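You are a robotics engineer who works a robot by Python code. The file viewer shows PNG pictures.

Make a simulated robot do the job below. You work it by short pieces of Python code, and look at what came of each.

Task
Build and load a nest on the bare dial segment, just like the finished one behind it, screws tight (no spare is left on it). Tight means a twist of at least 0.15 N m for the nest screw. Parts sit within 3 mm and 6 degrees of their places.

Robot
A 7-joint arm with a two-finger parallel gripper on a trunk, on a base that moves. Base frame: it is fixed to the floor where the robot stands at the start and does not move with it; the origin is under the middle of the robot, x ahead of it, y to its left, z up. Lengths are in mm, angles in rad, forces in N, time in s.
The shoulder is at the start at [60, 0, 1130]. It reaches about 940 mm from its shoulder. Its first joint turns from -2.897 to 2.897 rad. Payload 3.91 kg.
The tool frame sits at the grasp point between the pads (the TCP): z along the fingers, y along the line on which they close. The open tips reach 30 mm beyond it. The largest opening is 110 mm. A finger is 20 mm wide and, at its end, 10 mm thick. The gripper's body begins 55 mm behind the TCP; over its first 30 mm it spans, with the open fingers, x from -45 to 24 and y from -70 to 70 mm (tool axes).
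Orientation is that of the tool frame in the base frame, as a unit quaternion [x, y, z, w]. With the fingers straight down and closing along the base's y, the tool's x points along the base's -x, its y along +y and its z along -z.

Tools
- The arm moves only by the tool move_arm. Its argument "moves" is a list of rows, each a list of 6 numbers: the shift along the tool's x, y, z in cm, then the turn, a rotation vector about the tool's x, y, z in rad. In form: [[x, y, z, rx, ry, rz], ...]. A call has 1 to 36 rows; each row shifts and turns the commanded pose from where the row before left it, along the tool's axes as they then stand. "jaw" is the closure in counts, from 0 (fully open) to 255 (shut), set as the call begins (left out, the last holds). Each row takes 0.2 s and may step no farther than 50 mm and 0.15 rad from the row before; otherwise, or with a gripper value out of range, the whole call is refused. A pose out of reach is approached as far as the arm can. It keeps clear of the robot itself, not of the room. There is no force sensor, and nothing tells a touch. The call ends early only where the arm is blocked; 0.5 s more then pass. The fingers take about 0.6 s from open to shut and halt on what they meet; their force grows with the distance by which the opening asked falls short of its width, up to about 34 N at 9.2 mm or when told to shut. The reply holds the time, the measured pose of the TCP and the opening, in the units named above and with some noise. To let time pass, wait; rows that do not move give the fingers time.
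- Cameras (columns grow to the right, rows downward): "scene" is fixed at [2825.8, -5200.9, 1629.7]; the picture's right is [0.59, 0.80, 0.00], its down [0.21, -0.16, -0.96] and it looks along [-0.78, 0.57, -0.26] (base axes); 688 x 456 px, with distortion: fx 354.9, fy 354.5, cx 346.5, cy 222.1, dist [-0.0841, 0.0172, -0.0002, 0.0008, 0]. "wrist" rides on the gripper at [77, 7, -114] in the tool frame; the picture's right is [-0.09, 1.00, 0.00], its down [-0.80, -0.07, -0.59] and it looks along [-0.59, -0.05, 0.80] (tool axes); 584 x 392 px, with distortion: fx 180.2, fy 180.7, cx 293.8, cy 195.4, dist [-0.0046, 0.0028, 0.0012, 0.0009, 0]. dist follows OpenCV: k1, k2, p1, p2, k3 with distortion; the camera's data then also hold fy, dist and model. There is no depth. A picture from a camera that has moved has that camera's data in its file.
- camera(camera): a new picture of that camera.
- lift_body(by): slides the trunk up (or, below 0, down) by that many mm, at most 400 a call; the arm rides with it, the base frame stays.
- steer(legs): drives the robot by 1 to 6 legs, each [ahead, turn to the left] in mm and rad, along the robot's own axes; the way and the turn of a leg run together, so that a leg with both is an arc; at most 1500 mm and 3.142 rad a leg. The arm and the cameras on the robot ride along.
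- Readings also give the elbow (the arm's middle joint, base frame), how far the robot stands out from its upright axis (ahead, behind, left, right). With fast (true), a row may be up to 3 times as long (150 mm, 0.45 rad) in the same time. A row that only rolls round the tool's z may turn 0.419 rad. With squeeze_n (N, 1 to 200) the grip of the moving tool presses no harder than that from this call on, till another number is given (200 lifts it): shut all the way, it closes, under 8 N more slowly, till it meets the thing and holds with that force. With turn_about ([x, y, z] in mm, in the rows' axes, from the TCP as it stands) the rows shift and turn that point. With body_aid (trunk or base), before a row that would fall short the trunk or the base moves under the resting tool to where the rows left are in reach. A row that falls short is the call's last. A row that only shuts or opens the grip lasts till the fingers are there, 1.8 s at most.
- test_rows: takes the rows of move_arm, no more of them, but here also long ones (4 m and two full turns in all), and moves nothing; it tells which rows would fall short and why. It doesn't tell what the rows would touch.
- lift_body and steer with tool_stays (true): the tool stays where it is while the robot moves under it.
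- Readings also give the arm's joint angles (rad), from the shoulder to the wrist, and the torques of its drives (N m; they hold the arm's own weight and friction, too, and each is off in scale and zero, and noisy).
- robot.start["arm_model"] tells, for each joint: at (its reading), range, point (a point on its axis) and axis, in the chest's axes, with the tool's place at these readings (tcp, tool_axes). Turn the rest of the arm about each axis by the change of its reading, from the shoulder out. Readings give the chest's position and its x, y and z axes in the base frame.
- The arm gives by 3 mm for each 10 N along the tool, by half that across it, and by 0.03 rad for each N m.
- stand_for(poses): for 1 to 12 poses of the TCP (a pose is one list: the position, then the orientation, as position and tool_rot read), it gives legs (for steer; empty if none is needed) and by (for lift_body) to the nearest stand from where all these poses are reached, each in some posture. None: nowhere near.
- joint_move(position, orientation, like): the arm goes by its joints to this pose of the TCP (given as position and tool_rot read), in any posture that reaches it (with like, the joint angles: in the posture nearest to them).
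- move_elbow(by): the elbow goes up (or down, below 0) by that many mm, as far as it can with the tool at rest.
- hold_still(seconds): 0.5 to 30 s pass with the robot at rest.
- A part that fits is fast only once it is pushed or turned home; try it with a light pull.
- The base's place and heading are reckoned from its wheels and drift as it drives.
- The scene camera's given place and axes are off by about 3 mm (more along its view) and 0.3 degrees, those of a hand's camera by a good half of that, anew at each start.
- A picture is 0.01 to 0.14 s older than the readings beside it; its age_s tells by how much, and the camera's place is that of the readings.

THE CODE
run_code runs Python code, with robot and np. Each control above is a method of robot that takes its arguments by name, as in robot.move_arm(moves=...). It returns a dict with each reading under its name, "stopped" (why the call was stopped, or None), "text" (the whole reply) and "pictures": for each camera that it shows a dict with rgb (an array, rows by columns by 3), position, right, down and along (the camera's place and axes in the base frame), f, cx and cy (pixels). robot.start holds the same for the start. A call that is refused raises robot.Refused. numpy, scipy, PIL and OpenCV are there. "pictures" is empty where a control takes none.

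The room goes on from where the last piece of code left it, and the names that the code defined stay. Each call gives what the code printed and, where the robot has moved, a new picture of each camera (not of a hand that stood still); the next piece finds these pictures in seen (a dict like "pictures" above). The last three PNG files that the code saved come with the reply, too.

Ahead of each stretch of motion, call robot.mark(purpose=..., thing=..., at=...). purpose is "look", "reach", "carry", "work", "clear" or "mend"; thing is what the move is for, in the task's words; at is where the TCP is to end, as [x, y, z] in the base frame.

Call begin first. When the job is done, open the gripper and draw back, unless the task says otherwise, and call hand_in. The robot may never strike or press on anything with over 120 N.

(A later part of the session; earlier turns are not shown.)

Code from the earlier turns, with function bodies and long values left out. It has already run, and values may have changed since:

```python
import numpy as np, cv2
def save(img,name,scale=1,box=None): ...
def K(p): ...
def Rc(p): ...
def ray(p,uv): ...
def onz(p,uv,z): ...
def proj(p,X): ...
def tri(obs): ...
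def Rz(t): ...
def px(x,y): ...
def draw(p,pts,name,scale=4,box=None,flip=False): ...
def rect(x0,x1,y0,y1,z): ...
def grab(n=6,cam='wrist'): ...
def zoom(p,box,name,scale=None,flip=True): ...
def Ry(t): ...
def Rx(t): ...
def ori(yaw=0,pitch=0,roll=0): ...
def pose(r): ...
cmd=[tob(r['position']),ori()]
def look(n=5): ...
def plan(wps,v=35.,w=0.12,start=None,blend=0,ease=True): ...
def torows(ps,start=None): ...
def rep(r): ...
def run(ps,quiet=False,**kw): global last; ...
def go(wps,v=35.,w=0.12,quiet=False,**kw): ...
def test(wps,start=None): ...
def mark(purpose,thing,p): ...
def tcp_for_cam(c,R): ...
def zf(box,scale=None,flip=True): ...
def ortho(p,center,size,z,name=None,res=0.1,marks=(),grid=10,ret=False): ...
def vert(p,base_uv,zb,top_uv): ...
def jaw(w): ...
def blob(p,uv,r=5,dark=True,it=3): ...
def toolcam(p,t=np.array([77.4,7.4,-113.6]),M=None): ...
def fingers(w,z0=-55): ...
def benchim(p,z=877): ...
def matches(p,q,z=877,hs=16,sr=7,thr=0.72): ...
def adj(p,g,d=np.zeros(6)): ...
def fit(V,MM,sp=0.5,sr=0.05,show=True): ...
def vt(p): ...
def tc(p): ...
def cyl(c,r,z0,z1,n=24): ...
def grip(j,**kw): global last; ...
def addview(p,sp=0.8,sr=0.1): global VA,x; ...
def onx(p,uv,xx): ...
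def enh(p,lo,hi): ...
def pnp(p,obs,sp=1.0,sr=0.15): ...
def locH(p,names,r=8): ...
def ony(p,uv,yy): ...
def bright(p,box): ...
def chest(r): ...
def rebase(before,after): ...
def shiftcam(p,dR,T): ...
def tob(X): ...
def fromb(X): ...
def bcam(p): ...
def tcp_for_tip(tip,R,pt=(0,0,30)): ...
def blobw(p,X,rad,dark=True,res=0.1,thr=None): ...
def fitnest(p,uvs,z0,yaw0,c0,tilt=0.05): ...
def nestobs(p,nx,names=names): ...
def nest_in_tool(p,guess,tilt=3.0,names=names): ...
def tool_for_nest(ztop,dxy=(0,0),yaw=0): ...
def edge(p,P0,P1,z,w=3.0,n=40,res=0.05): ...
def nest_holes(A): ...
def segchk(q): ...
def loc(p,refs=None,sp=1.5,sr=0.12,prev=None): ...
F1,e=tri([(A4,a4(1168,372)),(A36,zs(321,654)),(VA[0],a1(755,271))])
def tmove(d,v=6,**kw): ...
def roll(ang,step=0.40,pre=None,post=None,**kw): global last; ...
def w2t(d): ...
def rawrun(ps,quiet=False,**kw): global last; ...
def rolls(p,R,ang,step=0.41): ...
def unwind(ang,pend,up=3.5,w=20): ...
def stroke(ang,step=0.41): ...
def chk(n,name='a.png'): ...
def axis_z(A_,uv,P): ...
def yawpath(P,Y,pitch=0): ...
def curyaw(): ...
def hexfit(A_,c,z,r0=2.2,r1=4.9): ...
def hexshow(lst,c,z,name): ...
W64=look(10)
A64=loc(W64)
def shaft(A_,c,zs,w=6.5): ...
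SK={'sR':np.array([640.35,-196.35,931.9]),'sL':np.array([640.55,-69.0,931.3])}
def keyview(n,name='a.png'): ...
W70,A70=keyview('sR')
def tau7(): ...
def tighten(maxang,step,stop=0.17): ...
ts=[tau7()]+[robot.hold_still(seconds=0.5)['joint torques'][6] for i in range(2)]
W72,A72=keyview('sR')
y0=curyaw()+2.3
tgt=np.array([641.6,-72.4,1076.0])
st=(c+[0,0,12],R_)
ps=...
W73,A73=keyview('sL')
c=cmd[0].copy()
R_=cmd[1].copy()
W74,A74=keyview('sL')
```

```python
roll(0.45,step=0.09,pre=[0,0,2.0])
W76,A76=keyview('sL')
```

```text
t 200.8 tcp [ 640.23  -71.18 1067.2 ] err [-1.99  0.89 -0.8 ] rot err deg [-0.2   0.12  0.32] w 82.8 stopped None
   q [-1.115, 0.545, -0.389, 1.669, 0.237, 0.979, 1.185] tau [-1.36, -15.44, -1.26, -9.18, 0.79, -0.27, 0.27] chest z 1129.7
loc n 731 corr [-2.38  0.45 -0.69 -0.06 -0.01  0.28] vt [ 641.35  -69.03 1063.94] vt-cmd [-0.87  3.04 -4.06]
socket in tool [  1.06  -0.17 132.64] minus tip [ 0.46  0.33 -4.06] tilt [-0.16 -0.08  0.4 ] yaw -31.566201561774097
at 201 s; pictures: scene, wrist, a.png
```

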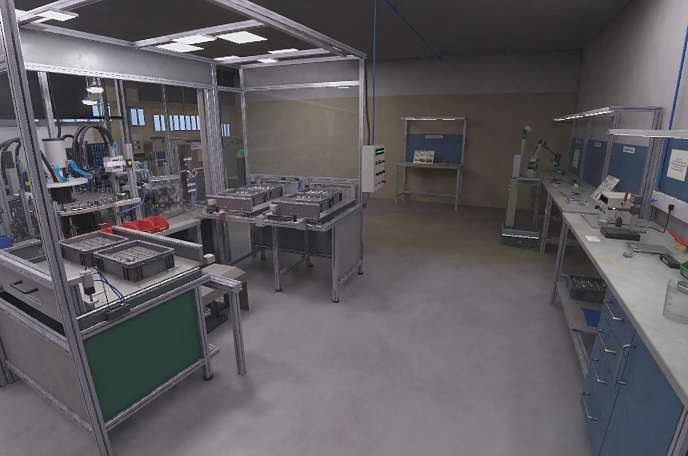

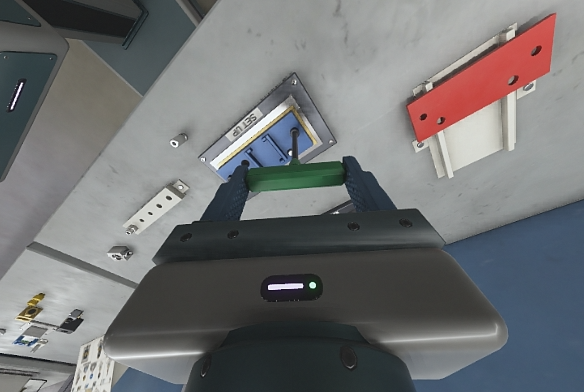

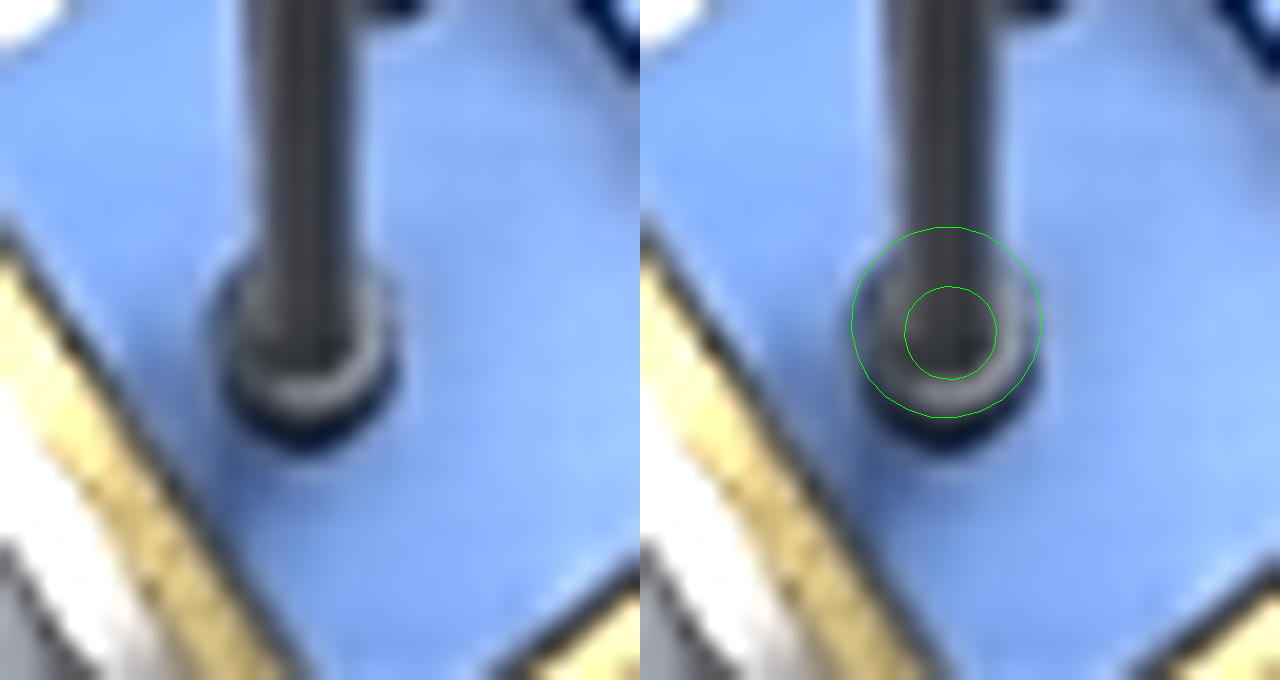

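```python
tighten(0.3,0.16,stop=0.38)
print([robot.hold_still(seconds=0.5)['joint torques'][6] for i in range(1)])
W77,A77=keyview('sL')
```

```text
0.16 tau7 0.29 z 1067.2 yaw err 0.32 w 82.8 t 201.3
0.32 tau7 0.35 z 1067.3 yaw err 0.48 w 82.8 t 201.8
[0.22]
loc n 596 corr [-1.81  1.15  0.38 -0.06 -0.1   0.1 ] vt [ 640.76  -69.51 1063.95] vt-cmd [-1.47  2.55 -4.05]
socket in tool [  1.    -0.09 132.65] minus tip [ 0.4   0.41 -4.05] tilt [-0.08 -0.22  0.52] yaw -49.90085100596044
at 202 s; pictures: scene, wrist, a.png
```

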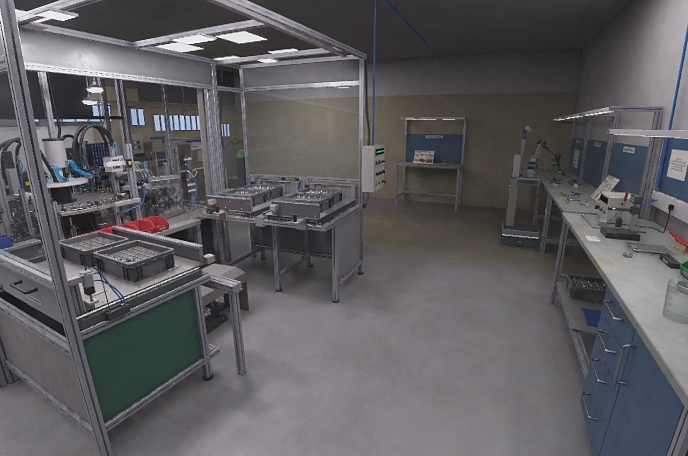

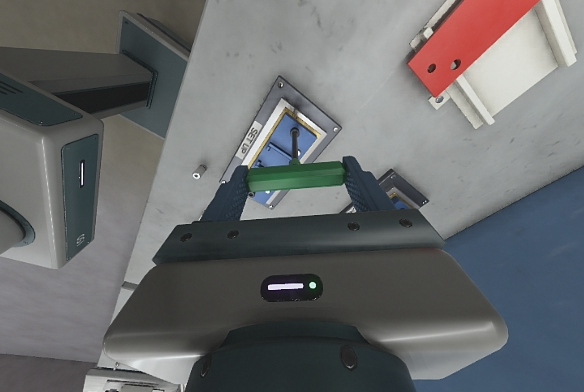

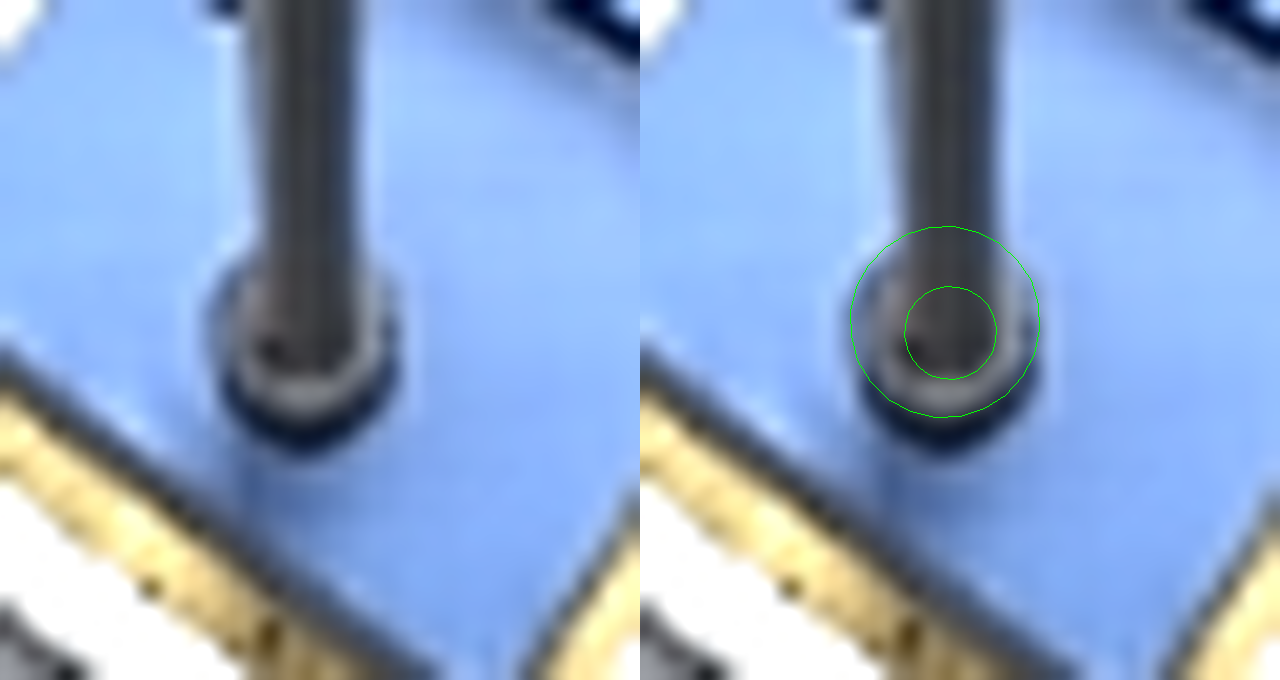

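```python
KT=np.array([1.0,-0.25,136.7]);SK['block']=np.array([854.4,-492.75,921.3])
c=cmd[0].copy();R_=cmd[1]@Rz(-0.04);y0=curyaw()+2.3
tgt=np.array([856.8,-497.1,1067.0])
mark("carry","hex key",[855,-493,1019])
st=(c+[0,0,12],R_)
ps=[(c,R_),(c+[0,0,5],R_),st]+plan(yawpath([st[0],c+[4,-12,30],tgt+[-14,24,28],tgt+[0,0,10],tgt],[y0,y0+2,-2,0,0]),v=45,w=0.145,start=st);print(len(ps))
run(ps)
W78,A78=keyview('block')
```

```text
16
t 206.0 tcp [ 853.79 -499.   1063.7 ] err [-3.01 -1.9  -3.3 ] rot err deg [ 0.08 -0.14 -0.26] w 82.7 stopped None
   q [-0.202, 0.656, -0.405, 1.489, 0.284, 1.054, -0.271] tau [-1.16, -17.67, -1.95, -8.66, -0.05, 0.05, 0.01] chest z 1128.8
loc n 607 corr [-0.24  0.16  0.52 -0.07 -0.04  0.13] vt [ 855.68 -494.84 1061.3 ] vt-cmd [-1.12  2.26 -5.7 ]
socket in tool [  1.48   1.4  140.  ] minus tip [0.48 1.65 3.3 ] tilt [ 0.28 -0.08 -0.16] yaw -0.0
at 206 s; pictures: scene, wrist, a.png
```

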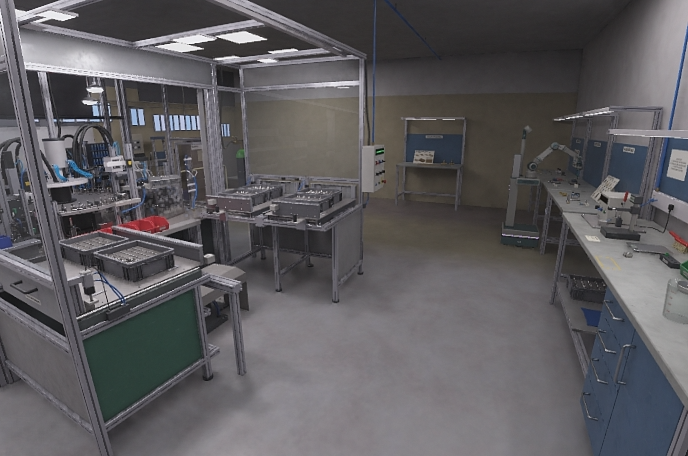

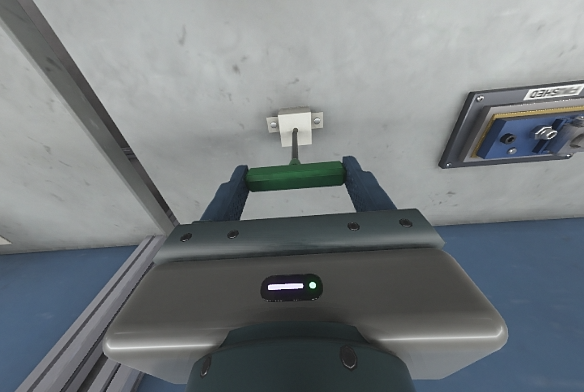

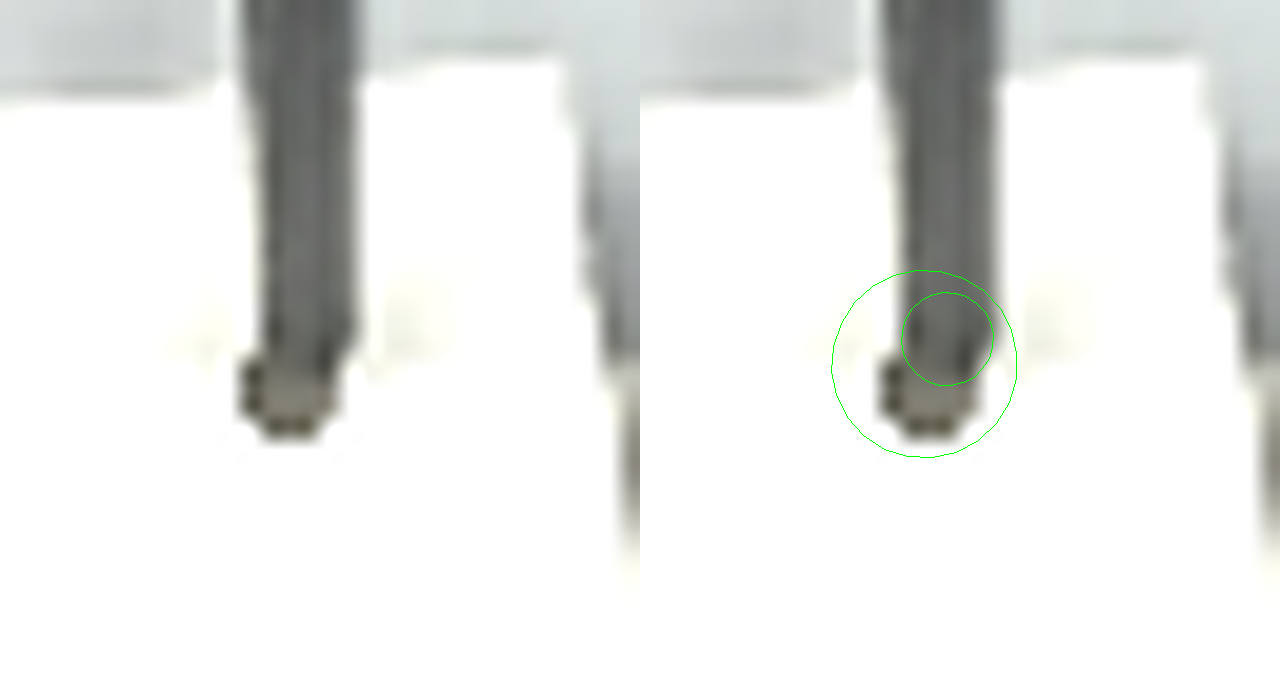

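```python
for A_ in (A70,A73): print(blobw(A_,[853.5,-492.7,921.3],3.8))
ortho(A78,(854,-492.7),56,921.3,'a.png',res=0.06,grid=5,marks=[(854.4,-492.75,3.7)])
ortho(A70,(854,-492.7),56,921.3,'b.png',res=0.06,grid=5,marks=[(854.4,-492.75,3.7)])
ortho(A64,(854,-492.7),56,921.3,'c.png',res=0.06,grid=5,marks=[(854.4,-492.75,3.7)])
```

```text
(array([ 852.67, -492.67,  921.3 ]), np.float64(3.4767231978649873))
(array([ 852.41, -492.68,  921.3 ]), np.float64(3.462983392593052))
at 206 s; pictures: a.png, b.png, c.png
```

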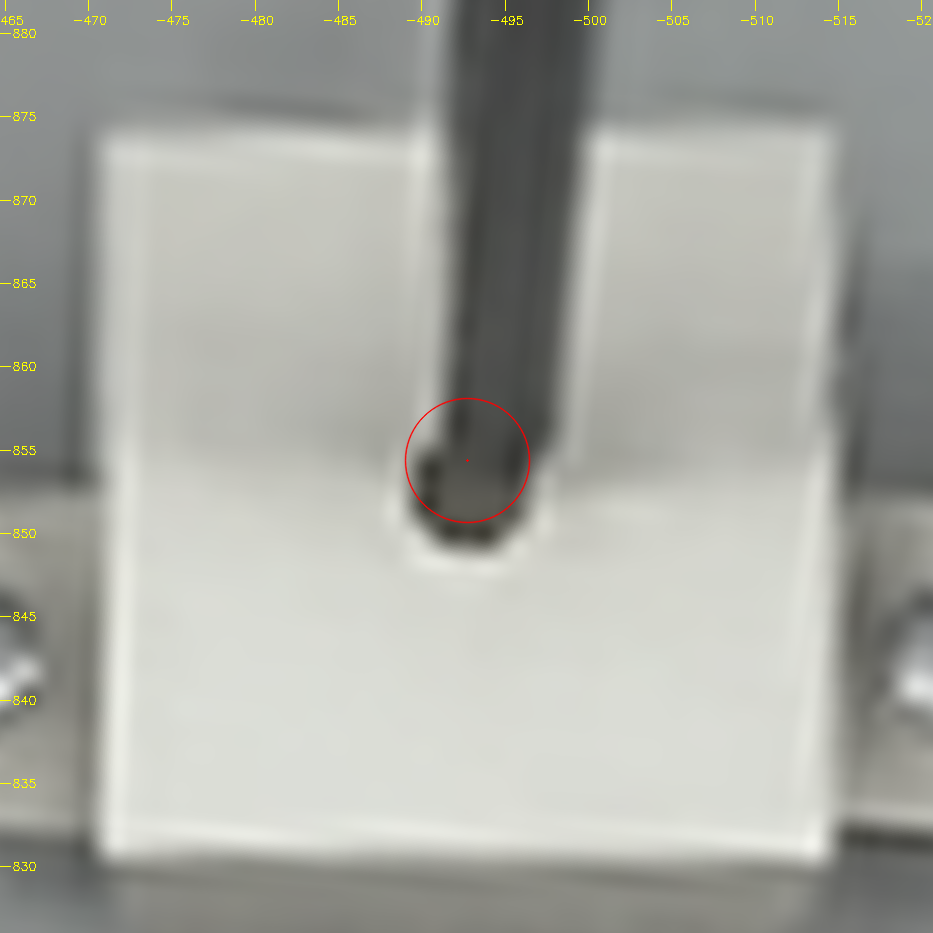

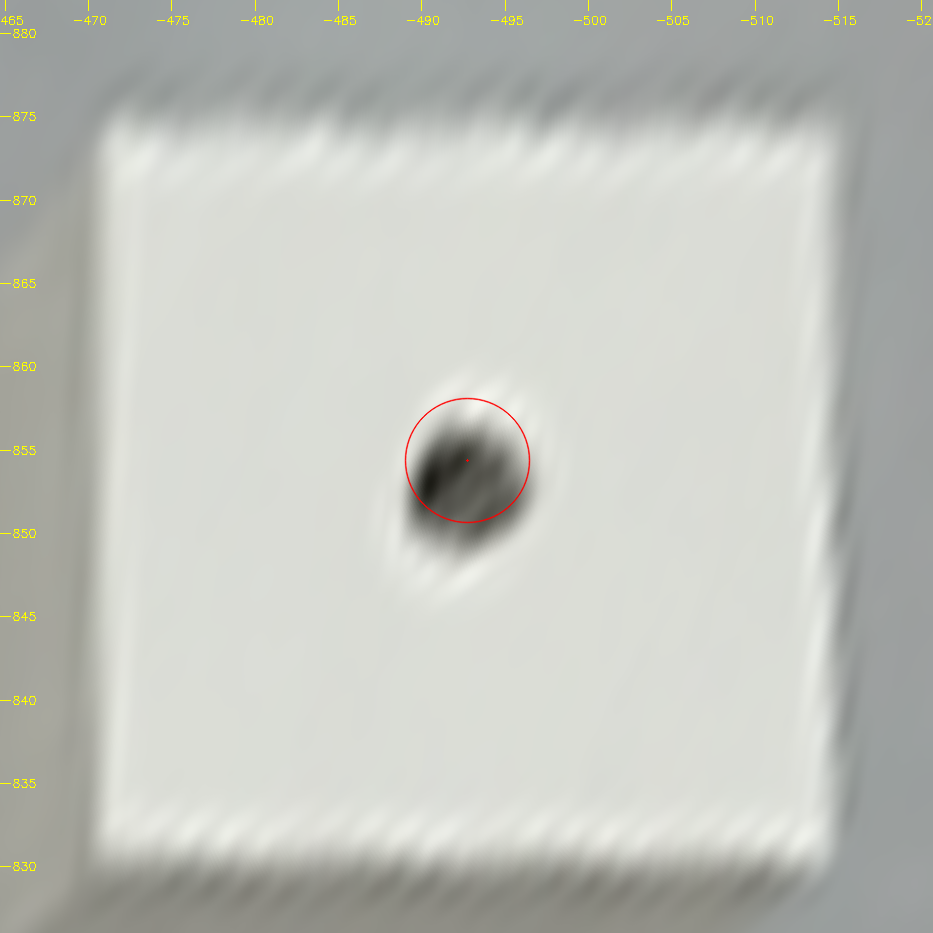

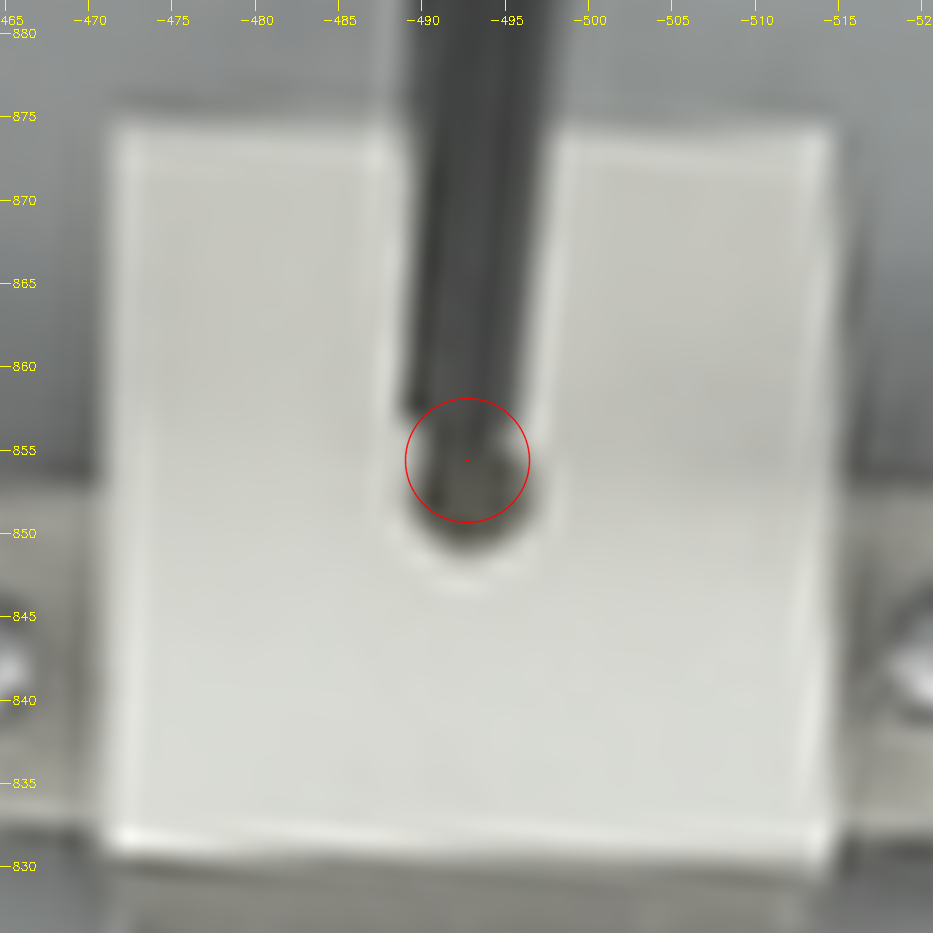

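```python
SK['block']=np.array([852.5,-492.7,921.3])
tmove([2.1,1.45,1.5])
W79,A79=keyview('block')
ortho(A79,(854,-492.7),30,921.3,'b.png',res=0.04,grid=5,marks=[(852.5,-492.7,3.7)])
```

```text
t 206.7 tcp [ 852.7  -495.99 1062.2 ] err [-2.   -0.34 -3.3 ] rot err deg [ 0.08 -0.14 -0.26] w 82.7 stopped None
   q [-0.206, 0.649, -0.405, 1.501, 0.284, 1.047, -0.269] tau [-0.53, -17.63, -1.42, -9.37, 0.05, 0.15, -0.02] chest z 1128.8
loc n 604 corr [ 0.31  0.72  0.49 -0.03 -0.    0.08] vt [ 853.51 -493.03 1060.77] vt-cmd [-1.19  2.62 -4.73]
socket in tool [  1.2   -0.34 139.47] minus tip [ 0.2  -0.09  2.77] tilt [ 0.28 -0.08 -0.2 ] yaw -0.0
at 207 s; pictures: scene, wrist, a.png, b.png
```

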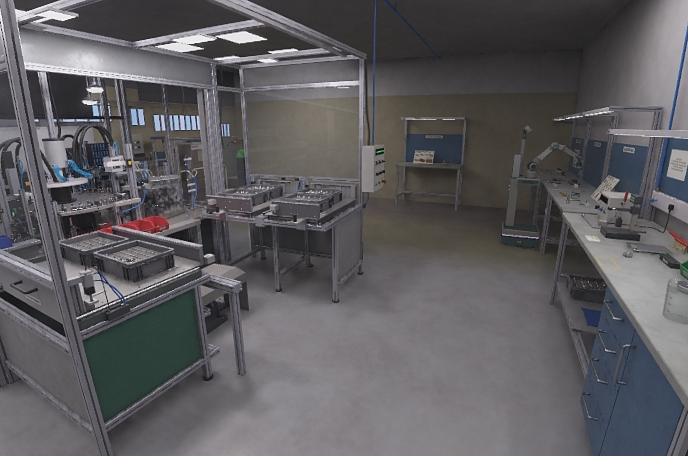

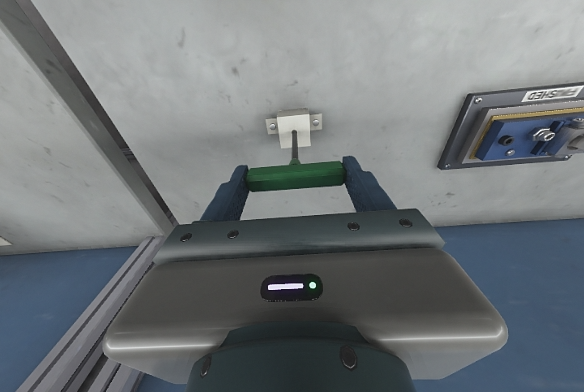

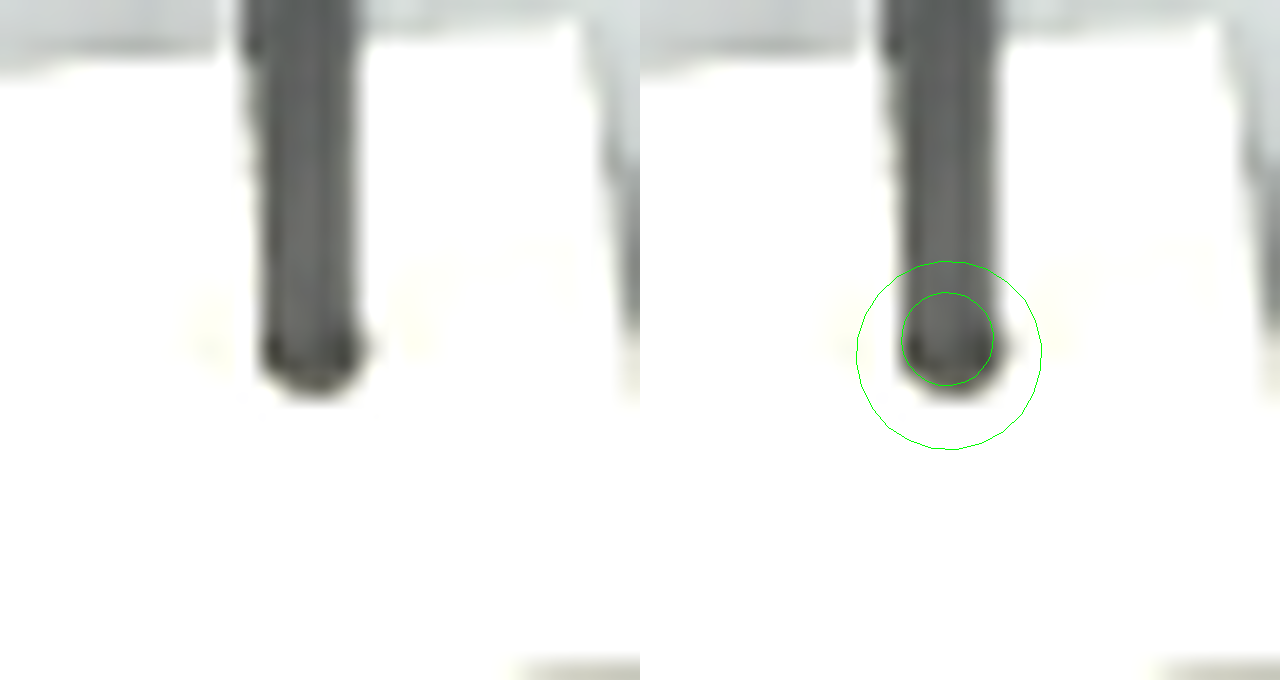

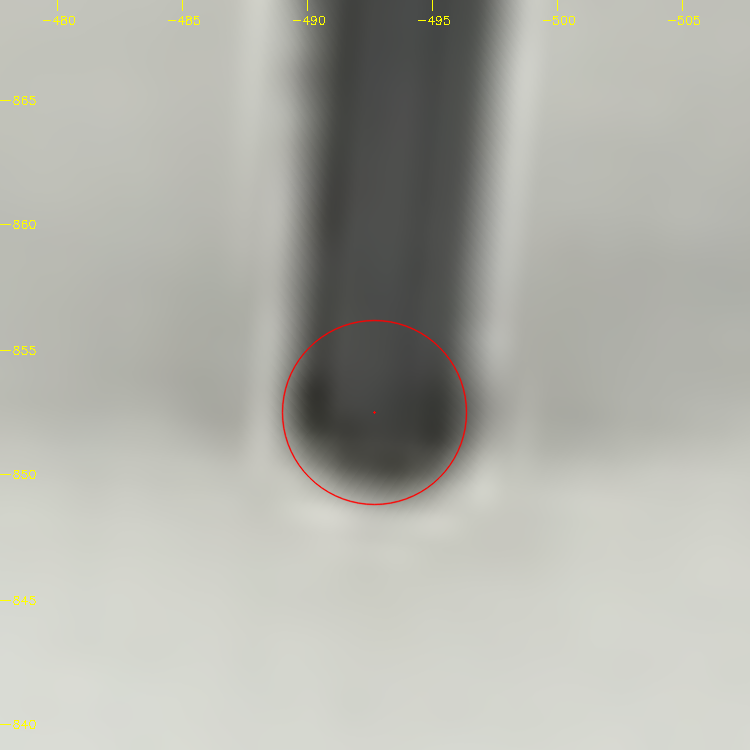

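```python
c=cmd[0].copy();R_=cmd[1].copy()
run([(c+[0.1,-0.15,-z],R_) for z in (2,5,8)])
W80,A80=keyview('block')
d=vt(A80)[0][2]-136.7-921.3;print('tip depth',d)
if d<-3:
    go([([cmd[0][0],cmd[0][1],1023.0],None)],v=10)
    W81=look();A81=loc(W81)
    zoom(W81,(235,110,355,200),'b.png')
```

```text
t 207.7 tcp [ 852.67 -495.85 1057.  ] err [-2.13 -0.05 -0.5 ] rot err deg [ 0.    0.   -0.26] w 82.7 stopped None
   q [-0.204, 0.661, -0.401, 1.504, 0.286, 1.035, -0.269] tau [-0.95, -17.0, -1.78, -9.98, 0.26, 0.08, 0.02] chest z 1128.8
loc n 581 corr [-1.11  1.3   0.79  0.01  0.03  0.16] vt [ 854.06 -492.98 1053.47] vt-cmd [-0.74  2.82 -4.03]
socket in tool [  1.55  -0.2  132.17] minus tip [ 0.55  0.05 -4.53] tilt [ 0.2   0.   -0.21] yaw -0.0
tip depth -4.53049503260263
t 209.2 tcp [ 853.13 -496.25 1021.3 ] err [-1.67 -0.45 -1.7 ] rot err deg [ 0.09  0.33 -0.26] w 82.7 stopped None
   q [-0.192, 0.707, -0.382, 1.525, 0.302, 0.972, -0.281] tau [-1.96, -17.87, -1.79, -10.59, 0.32, -0.62, 0.02] chest z 1128.8
loc n 502 corr [-0.82 -0.2  -0.15  0.1   0.01  0.16] vt [ 854.65 -493.17 1019.54] vt-cmd [-0.15  2.63 -3.46]
at 209 s; pictures: scene, wrist, a.png, b.png
```

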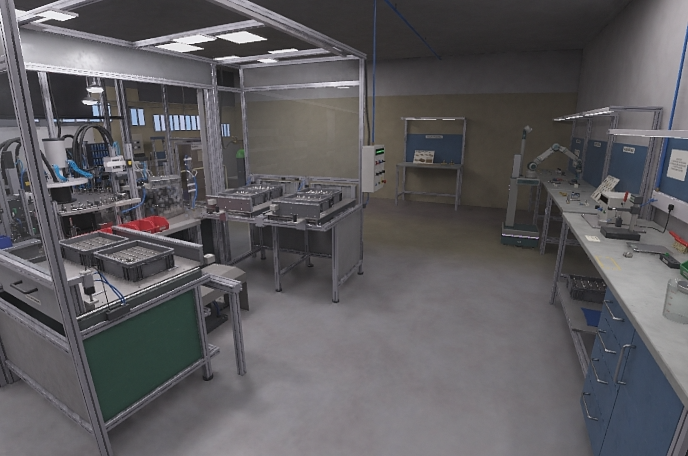

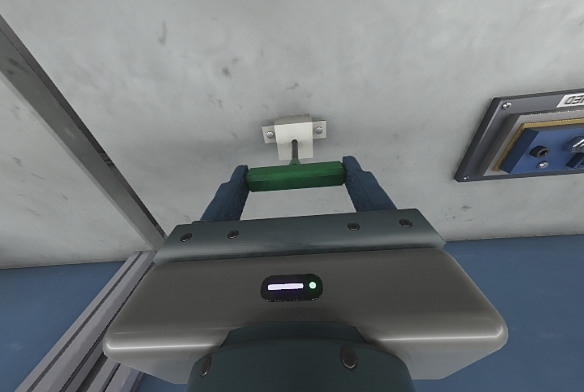

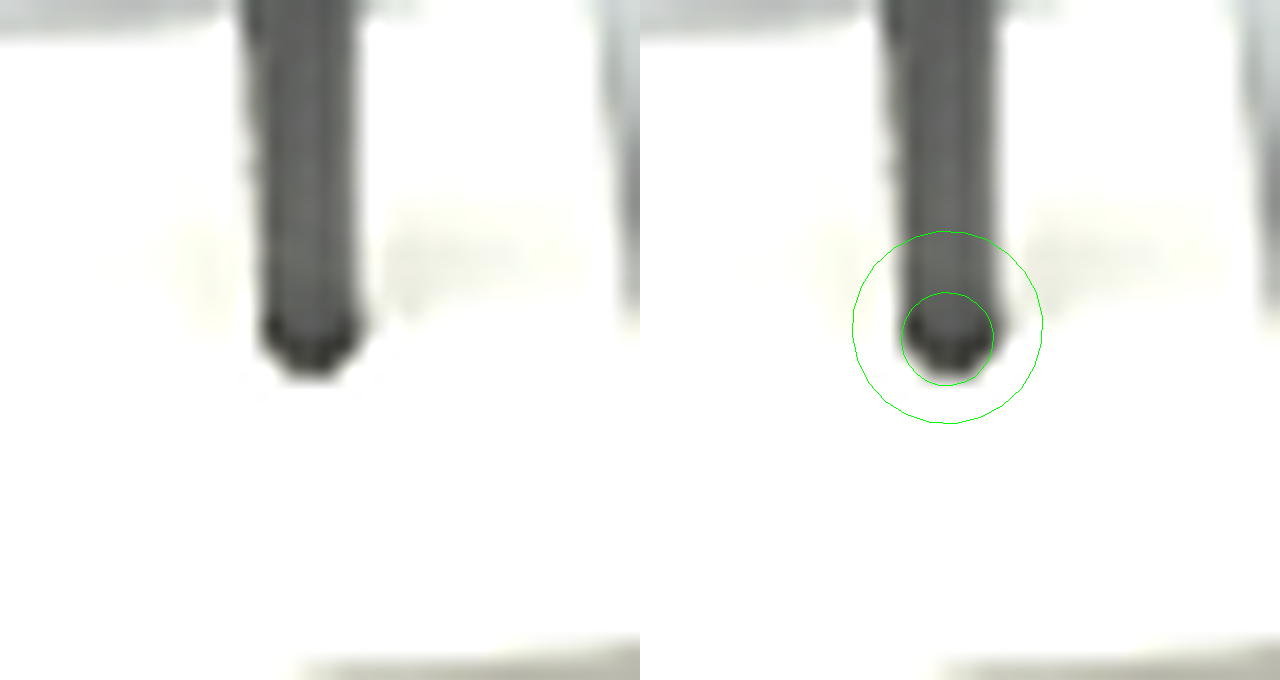

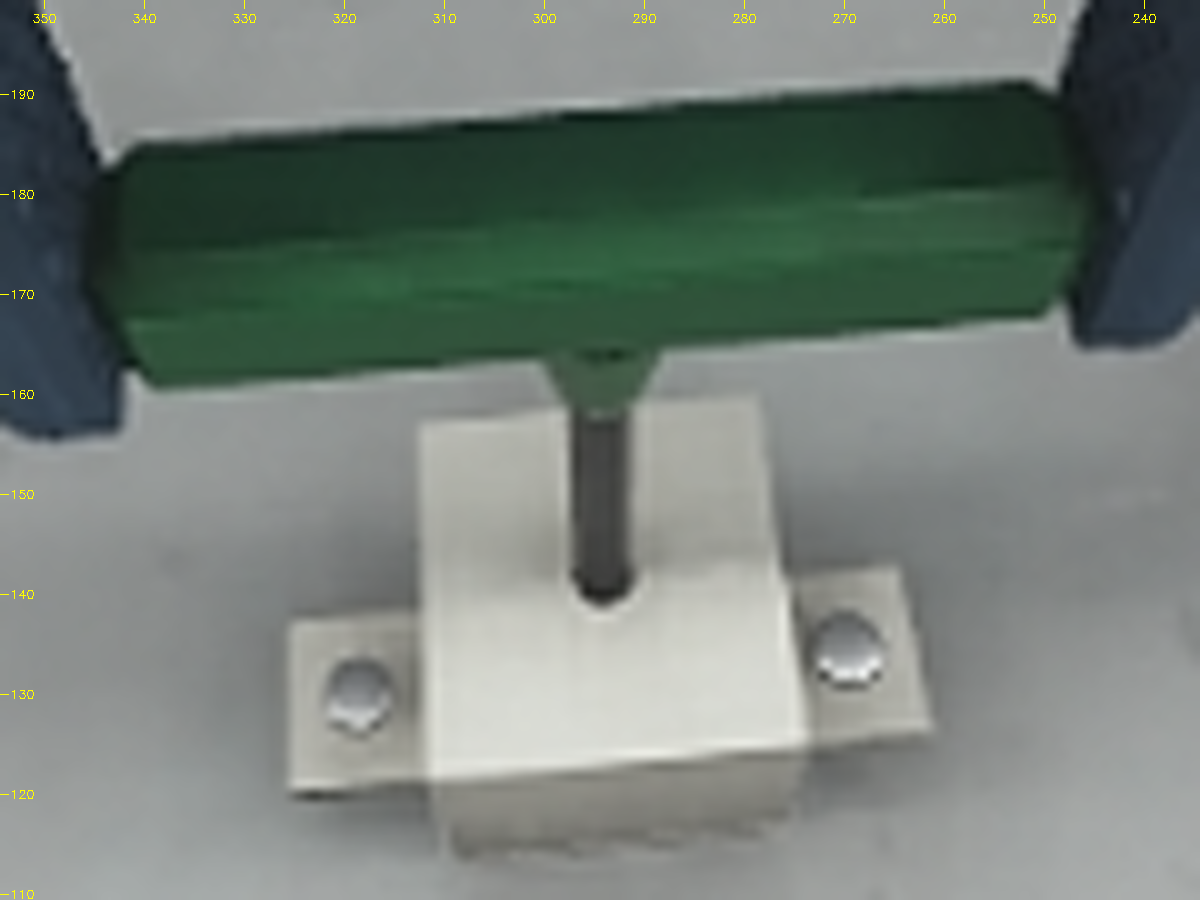

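```python
c=cmd[0].copy();R_=cmd[1].copy()
mark("clear","hex key",c+[0,0,40])
run([(c,R_),(c+[0,0,14],R_),(c+[0,0,40],R_)],jaw=jaw(100),quiet=True)
W82=look(3)
tgt=np.array([F1[0]+0.9,F1[1]-4.0,955.0])
mark("reach","hex fitting",[F1[0],F1[1],926])
go(yawpath([cmd[0],c+[-50,0,48],tgt+[25,0,45],tgt+[0,0,14],tgt],[0,8,80,90,90]),v=42,w=0.145,jaw=jaw(30))
W83=look();A83=addview(W83)
ortho(A83,(603.5,-492.5),50,902,'a.png',res=0.06,grid=5)
zf_=zoom(W83,(265,125,325,190),'b.png',13)
zoom(W82,(235,110,355,200),'c.png')
```

```text
t 213.7 tcp [ 599.26 -493.63  953.8 ] err [-5.05  2.79 -1.2 ] rot err deg [-0.06  0.1   0.12] w 30.3 stopped None
   q [0.047, 0.346, -0.065, 2.45, 0.061, 0.349, -1.742] tau [-1.36, -11.49, 0.19, -4.7, 0.03, 0.15, -0.03] chest z 1129.3
matches 370 z 877.5054840504441 corr [ 2.32 -1.22  0.49  0.01  0.19  0.1 ] vt [ 601.1  -491.58  952.05] raw [ 599.44 -490.29  951.65] read [ 599.26 -493.63  953.8 ] cmd [ 604.3  -496.42  955.  ]
at 214 s; pictures: scene, wrist, a.png, b.png, c.png
```

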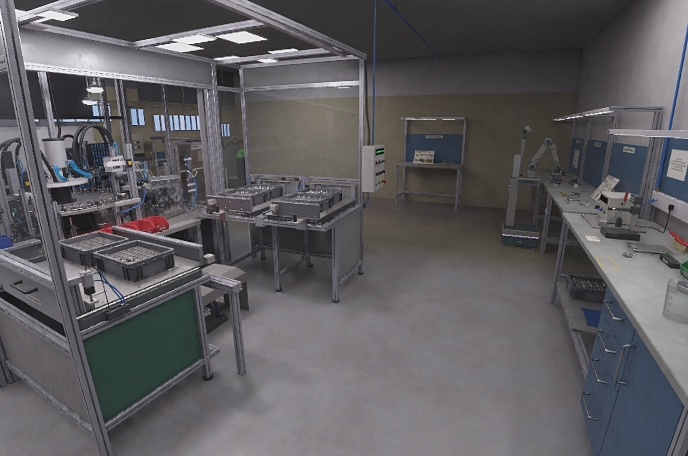

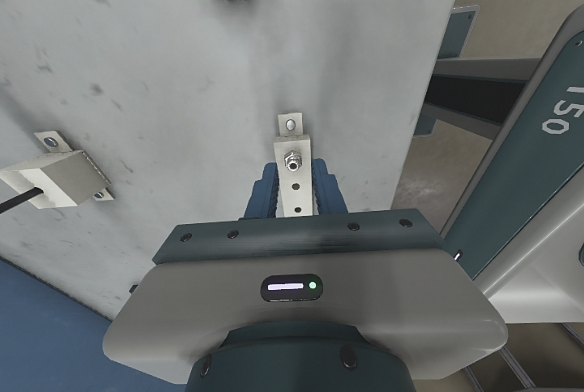

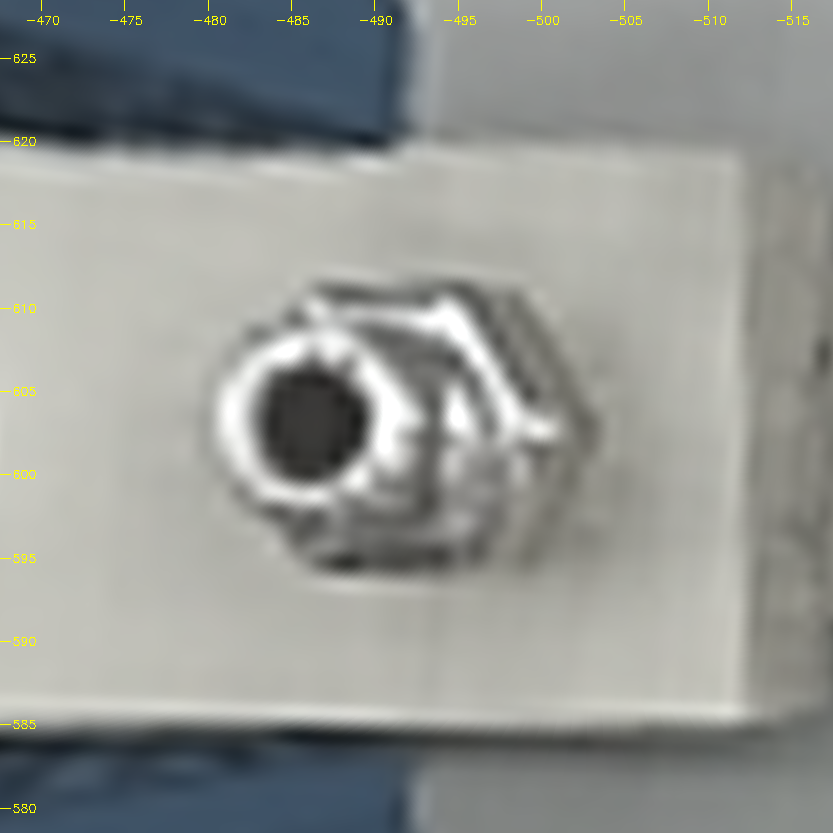

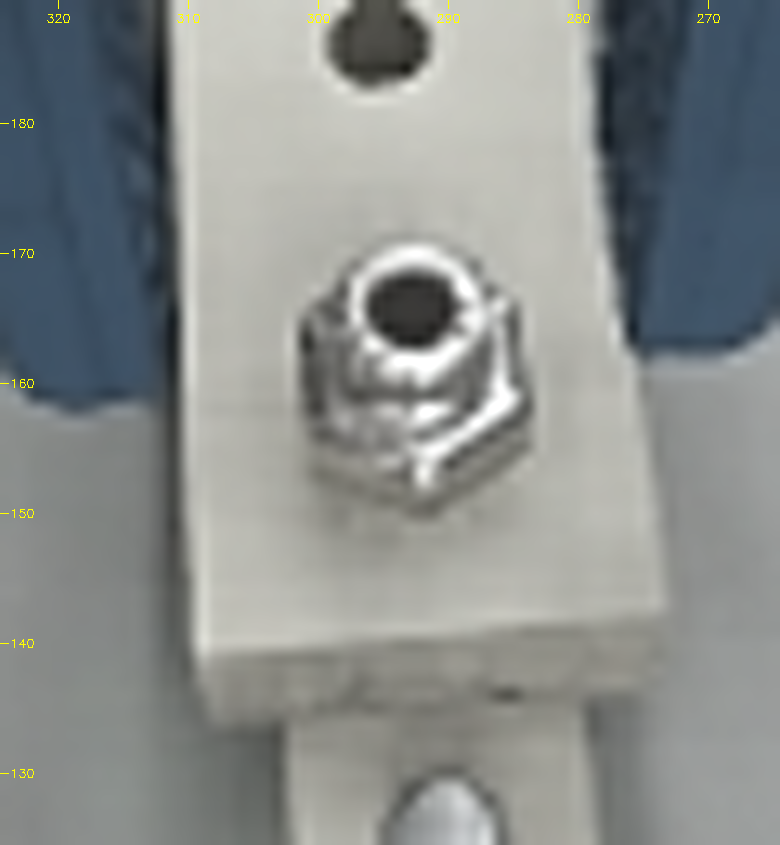

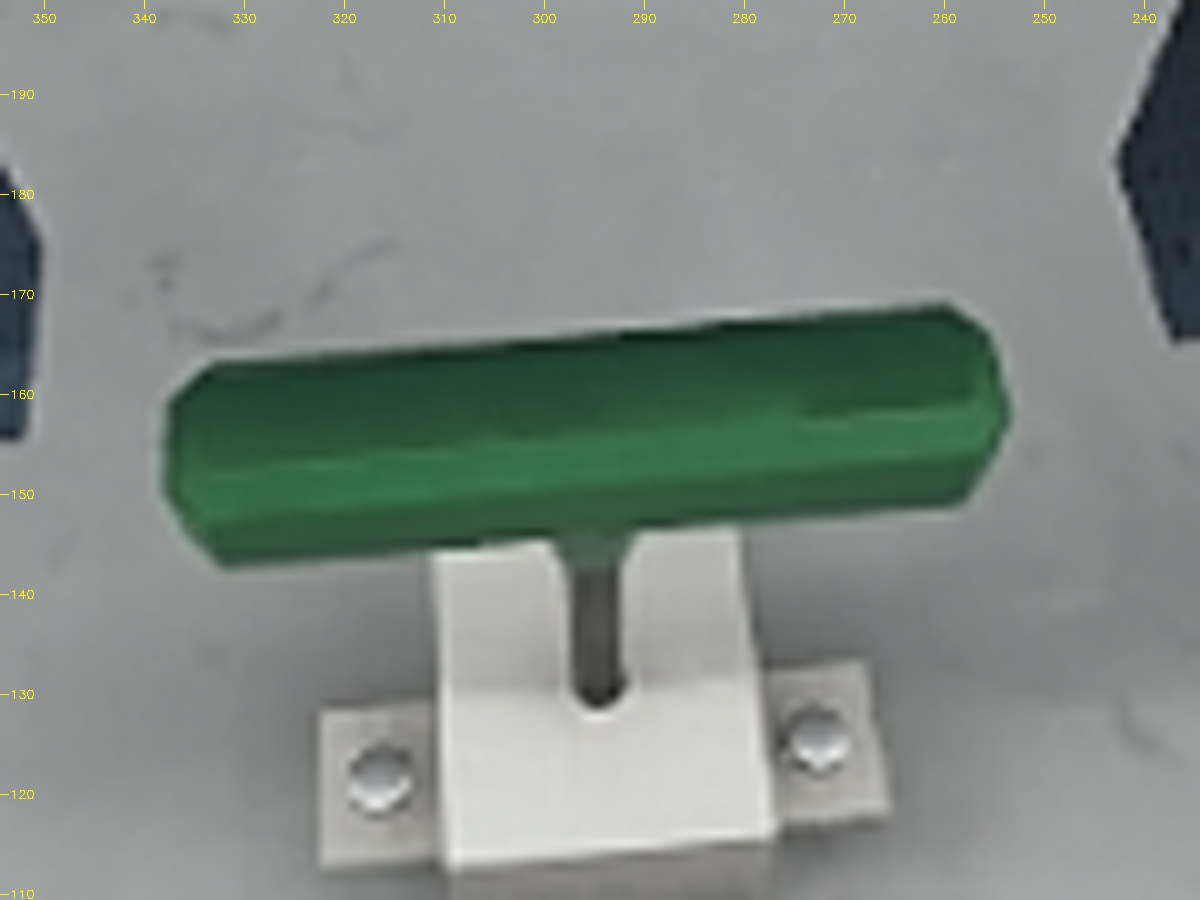

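```python
W=look(); A=loc(W); p,R=vt(A); print(p, np.round(R,3)); print(cmd[0], curyaw())
from PIL import Image
Image.fromarray(W['rgb']).resize((1168,784),Image.LANCZOS).save('w.png')
ortho(A,(603,-492),120,911.7,'a.png',marks=[(603.0,-492.2,9.2),(p[0],p[1],1)])
import inspect
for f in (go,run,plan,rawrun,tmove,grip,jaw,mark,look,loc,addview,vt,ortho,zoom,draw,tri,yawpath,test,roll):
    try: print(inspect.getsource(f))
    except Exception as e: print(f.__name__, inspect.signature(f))
```

```text
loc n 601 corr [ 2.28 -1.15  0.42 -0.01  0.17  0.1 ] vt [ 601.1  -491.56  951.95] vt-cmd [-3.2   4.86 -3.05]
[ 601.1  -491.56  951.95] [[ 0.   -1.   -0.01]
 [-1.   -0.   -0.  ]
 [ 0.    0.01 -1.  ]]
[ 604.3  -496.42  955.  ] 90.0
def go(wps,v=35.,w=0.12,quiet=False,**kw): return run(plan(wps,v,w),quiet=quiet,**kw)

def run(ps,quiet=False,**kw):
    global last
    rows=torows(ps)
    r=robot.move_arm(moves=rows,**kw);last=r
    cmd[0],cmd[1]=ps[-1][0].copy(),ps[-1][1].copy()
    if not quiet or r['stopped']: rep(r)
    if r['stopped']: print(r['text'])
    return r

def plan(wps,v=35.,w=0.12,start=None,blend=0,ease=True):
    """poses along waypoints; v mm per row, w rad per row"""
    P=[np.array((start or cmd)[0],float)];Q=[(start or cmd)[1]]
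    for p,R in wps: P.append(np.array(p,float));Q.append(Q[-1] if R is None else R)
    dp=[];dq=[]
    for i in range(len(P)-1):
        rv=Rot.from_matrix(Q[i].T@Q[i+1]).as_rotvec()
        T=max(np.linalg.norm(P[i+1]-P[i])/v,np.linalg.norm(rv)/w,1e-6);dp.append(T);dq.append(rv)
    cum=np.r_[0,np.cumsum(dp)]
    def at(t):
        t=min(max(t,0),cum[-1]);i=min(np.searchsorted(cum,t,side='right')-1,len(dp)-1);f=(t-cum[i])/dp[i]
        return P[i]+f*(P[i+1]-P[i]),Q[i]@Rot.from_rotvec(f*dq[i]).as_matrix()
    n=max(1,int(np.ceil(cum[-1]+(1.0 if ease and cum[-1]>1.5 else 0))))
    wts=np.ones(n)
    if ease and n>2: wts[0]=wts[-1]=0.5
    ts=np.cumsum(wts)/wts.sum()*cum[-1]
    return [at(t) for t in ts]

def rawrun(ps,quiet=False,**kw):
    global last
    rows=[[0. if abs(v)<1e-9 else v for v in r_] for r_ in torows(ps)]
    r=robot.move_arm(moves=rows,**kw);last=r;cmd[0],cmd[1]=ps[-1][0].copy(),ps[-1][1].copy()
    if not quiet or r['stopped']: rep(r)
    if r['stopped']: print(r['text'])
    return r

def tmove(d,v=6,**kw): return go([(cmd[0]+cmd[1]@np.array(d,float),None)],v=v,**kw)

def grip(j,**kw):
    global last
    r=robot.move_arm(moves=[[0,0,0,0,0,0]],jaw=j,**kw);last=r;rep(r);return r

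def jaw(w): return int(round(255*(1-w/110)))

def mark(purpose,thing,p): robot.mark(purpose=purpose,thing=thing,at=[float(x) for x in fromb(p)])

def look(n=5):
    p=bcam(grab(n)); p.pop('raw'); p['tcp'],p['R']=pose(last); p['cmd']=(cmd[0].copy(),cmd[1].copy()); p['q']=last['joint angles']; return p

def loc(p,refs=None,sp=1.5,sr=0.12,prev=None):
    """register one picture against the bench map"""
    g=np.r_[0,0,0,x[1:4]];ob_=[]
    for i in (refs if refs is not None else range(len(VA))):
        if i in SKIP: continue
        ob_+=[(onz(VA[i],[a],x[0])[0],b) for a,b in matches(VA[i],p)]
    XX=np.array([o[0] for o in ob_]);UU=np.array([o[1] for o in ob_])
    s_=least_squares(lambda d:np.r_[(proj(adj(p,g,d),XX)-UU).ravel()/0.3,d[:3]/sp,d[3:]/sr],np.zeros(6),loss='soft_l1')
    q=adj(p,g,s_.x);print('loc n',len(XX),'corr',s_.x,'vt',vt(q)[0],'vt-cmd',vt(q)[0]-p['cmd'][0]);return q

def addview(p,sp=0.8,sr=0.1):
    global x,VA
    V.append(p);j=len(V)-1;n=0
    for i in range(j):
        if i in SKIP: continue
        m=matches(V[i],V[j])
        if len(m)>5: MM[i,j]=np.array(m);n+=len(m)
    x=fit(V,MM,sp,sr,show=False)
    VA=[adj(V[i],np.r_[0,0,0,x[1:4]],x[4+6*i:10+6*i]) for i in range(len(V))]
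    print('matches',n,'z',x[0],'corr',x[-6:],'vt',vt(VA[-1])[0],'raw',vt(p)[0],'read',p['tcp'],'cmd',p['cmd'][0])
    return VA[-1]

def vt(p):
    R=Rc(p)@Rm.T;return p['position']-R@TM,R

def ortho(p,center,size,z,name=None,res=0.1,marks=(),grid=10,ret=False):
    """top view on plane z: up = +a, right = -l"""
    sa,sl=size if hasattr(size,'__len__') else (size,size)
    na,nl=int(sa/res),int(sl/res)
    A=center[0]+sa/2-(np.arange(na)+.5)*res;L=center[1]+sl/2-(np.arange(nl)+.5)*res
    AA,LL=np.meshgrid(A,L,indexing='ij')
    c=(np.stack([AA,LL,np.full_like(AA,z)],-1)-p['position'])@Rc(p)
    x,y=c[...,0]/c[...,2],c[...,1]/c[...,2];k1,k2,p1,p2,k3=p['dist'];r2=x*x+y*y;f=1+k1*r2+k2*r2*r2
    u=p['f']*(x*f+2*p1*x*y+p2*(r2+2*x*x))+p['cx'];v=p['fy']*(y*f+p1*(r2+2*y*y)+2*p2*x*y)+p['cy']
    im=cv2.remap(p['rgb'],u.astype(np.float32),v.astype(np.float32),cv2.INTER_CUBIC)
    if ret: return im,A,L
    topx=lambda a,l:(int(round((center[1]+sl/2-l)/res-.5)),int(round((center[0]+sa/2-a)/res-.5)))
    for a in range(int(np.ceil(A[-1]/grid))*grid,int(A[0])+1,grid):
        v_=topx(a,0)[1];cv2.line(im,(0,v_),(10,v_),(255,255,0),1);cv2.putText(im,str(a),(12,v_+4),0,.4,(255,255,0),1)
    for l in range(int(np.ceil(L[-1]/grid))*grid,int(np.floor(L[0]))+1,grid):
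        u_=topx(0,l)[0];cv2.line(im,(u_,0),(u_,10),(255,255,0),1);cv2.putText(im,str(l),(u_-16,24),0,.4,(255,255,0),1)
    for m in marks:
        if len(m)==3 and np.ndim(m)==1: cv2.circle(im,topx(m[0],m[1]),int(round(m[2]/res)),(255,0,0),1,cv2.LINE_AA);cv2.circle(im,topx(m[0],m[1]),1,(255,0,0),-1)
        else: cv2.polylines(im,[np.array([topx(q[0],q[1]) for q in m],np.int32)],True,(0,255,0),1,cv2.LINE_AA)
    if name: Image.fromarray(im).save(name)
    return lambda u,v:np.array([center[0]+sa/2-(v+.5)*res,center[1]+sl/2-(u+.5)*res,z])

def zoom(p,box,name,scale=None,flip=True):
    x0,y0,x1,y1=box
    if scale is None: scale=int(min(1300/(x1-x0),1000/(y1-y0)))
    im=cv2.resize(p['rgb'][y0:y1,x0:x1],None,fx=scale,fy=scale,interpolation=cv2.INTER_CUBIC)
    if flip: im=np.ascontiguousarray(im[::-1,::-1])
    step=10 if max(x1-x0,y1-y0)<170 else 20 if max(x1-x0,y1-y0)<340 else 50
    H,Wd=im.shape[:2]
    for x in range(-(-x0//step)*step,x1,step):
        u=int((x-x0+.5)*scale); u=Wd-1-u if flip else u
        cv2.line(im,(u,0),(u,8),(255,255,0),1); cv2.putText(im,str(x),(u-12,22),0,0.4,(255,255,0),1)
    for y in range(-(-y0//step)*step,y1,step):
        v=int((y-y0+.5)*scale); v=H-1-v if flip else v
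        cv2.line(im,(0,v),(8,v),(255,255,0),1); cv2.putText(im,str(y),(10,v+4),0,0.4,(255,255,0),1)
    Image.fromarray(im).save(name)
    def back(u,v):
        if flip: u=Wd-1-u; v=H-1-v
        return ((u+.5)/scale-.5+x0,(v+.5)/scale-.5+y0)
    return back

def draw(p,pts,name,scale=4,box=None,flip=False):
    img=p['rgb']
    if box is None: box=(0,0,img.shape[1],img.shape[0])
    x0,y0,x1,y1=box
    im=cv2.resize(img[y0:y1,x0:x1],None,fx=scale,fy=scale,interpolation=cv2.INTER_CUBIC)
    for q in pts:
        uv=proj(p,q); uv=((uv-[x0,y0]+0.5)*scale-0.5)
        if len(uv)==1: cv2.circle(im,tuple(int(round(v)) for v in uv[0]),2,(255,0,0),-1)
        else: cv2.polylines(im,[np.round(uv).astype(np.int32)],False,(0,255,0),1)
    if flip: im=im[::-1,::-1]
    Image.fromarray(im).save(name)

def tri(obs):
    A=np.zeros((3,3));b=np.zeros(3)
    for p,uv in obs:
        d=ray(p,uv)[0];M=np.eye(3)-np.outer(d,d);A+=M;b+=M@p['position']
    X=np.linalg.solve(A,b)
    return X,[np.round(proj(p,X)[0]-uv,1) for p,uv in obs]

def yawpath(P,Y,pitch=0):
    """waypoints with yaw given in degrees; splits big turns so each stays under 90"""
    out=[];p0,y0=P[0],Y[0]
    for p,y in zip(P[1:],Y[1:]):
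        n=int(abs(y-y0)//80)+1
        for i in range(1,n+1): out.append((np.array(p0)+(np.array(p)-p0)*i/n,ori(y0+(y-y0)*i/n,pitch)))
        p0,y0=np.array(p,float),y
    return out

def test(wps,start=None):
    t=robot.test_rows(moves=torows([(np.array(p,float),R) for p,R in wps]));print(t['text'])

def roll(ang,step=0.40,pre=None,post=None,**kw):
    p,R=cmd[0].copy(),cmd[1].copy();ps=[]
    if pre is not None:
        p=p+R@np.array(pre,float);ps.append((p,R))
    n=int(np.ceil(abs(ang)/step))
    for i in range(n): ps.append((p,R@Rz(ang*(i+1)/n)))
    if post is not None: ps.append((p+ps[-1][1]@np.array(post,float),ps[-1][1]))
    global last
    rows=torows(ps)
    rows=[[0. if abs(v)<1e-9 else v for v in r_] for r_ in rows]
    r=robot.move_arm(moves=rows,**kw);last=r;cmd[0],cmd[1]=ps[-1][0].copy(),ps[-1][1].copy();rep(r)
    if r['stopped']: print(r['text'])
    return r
at 214 s; pictures: w.png, a.png
```

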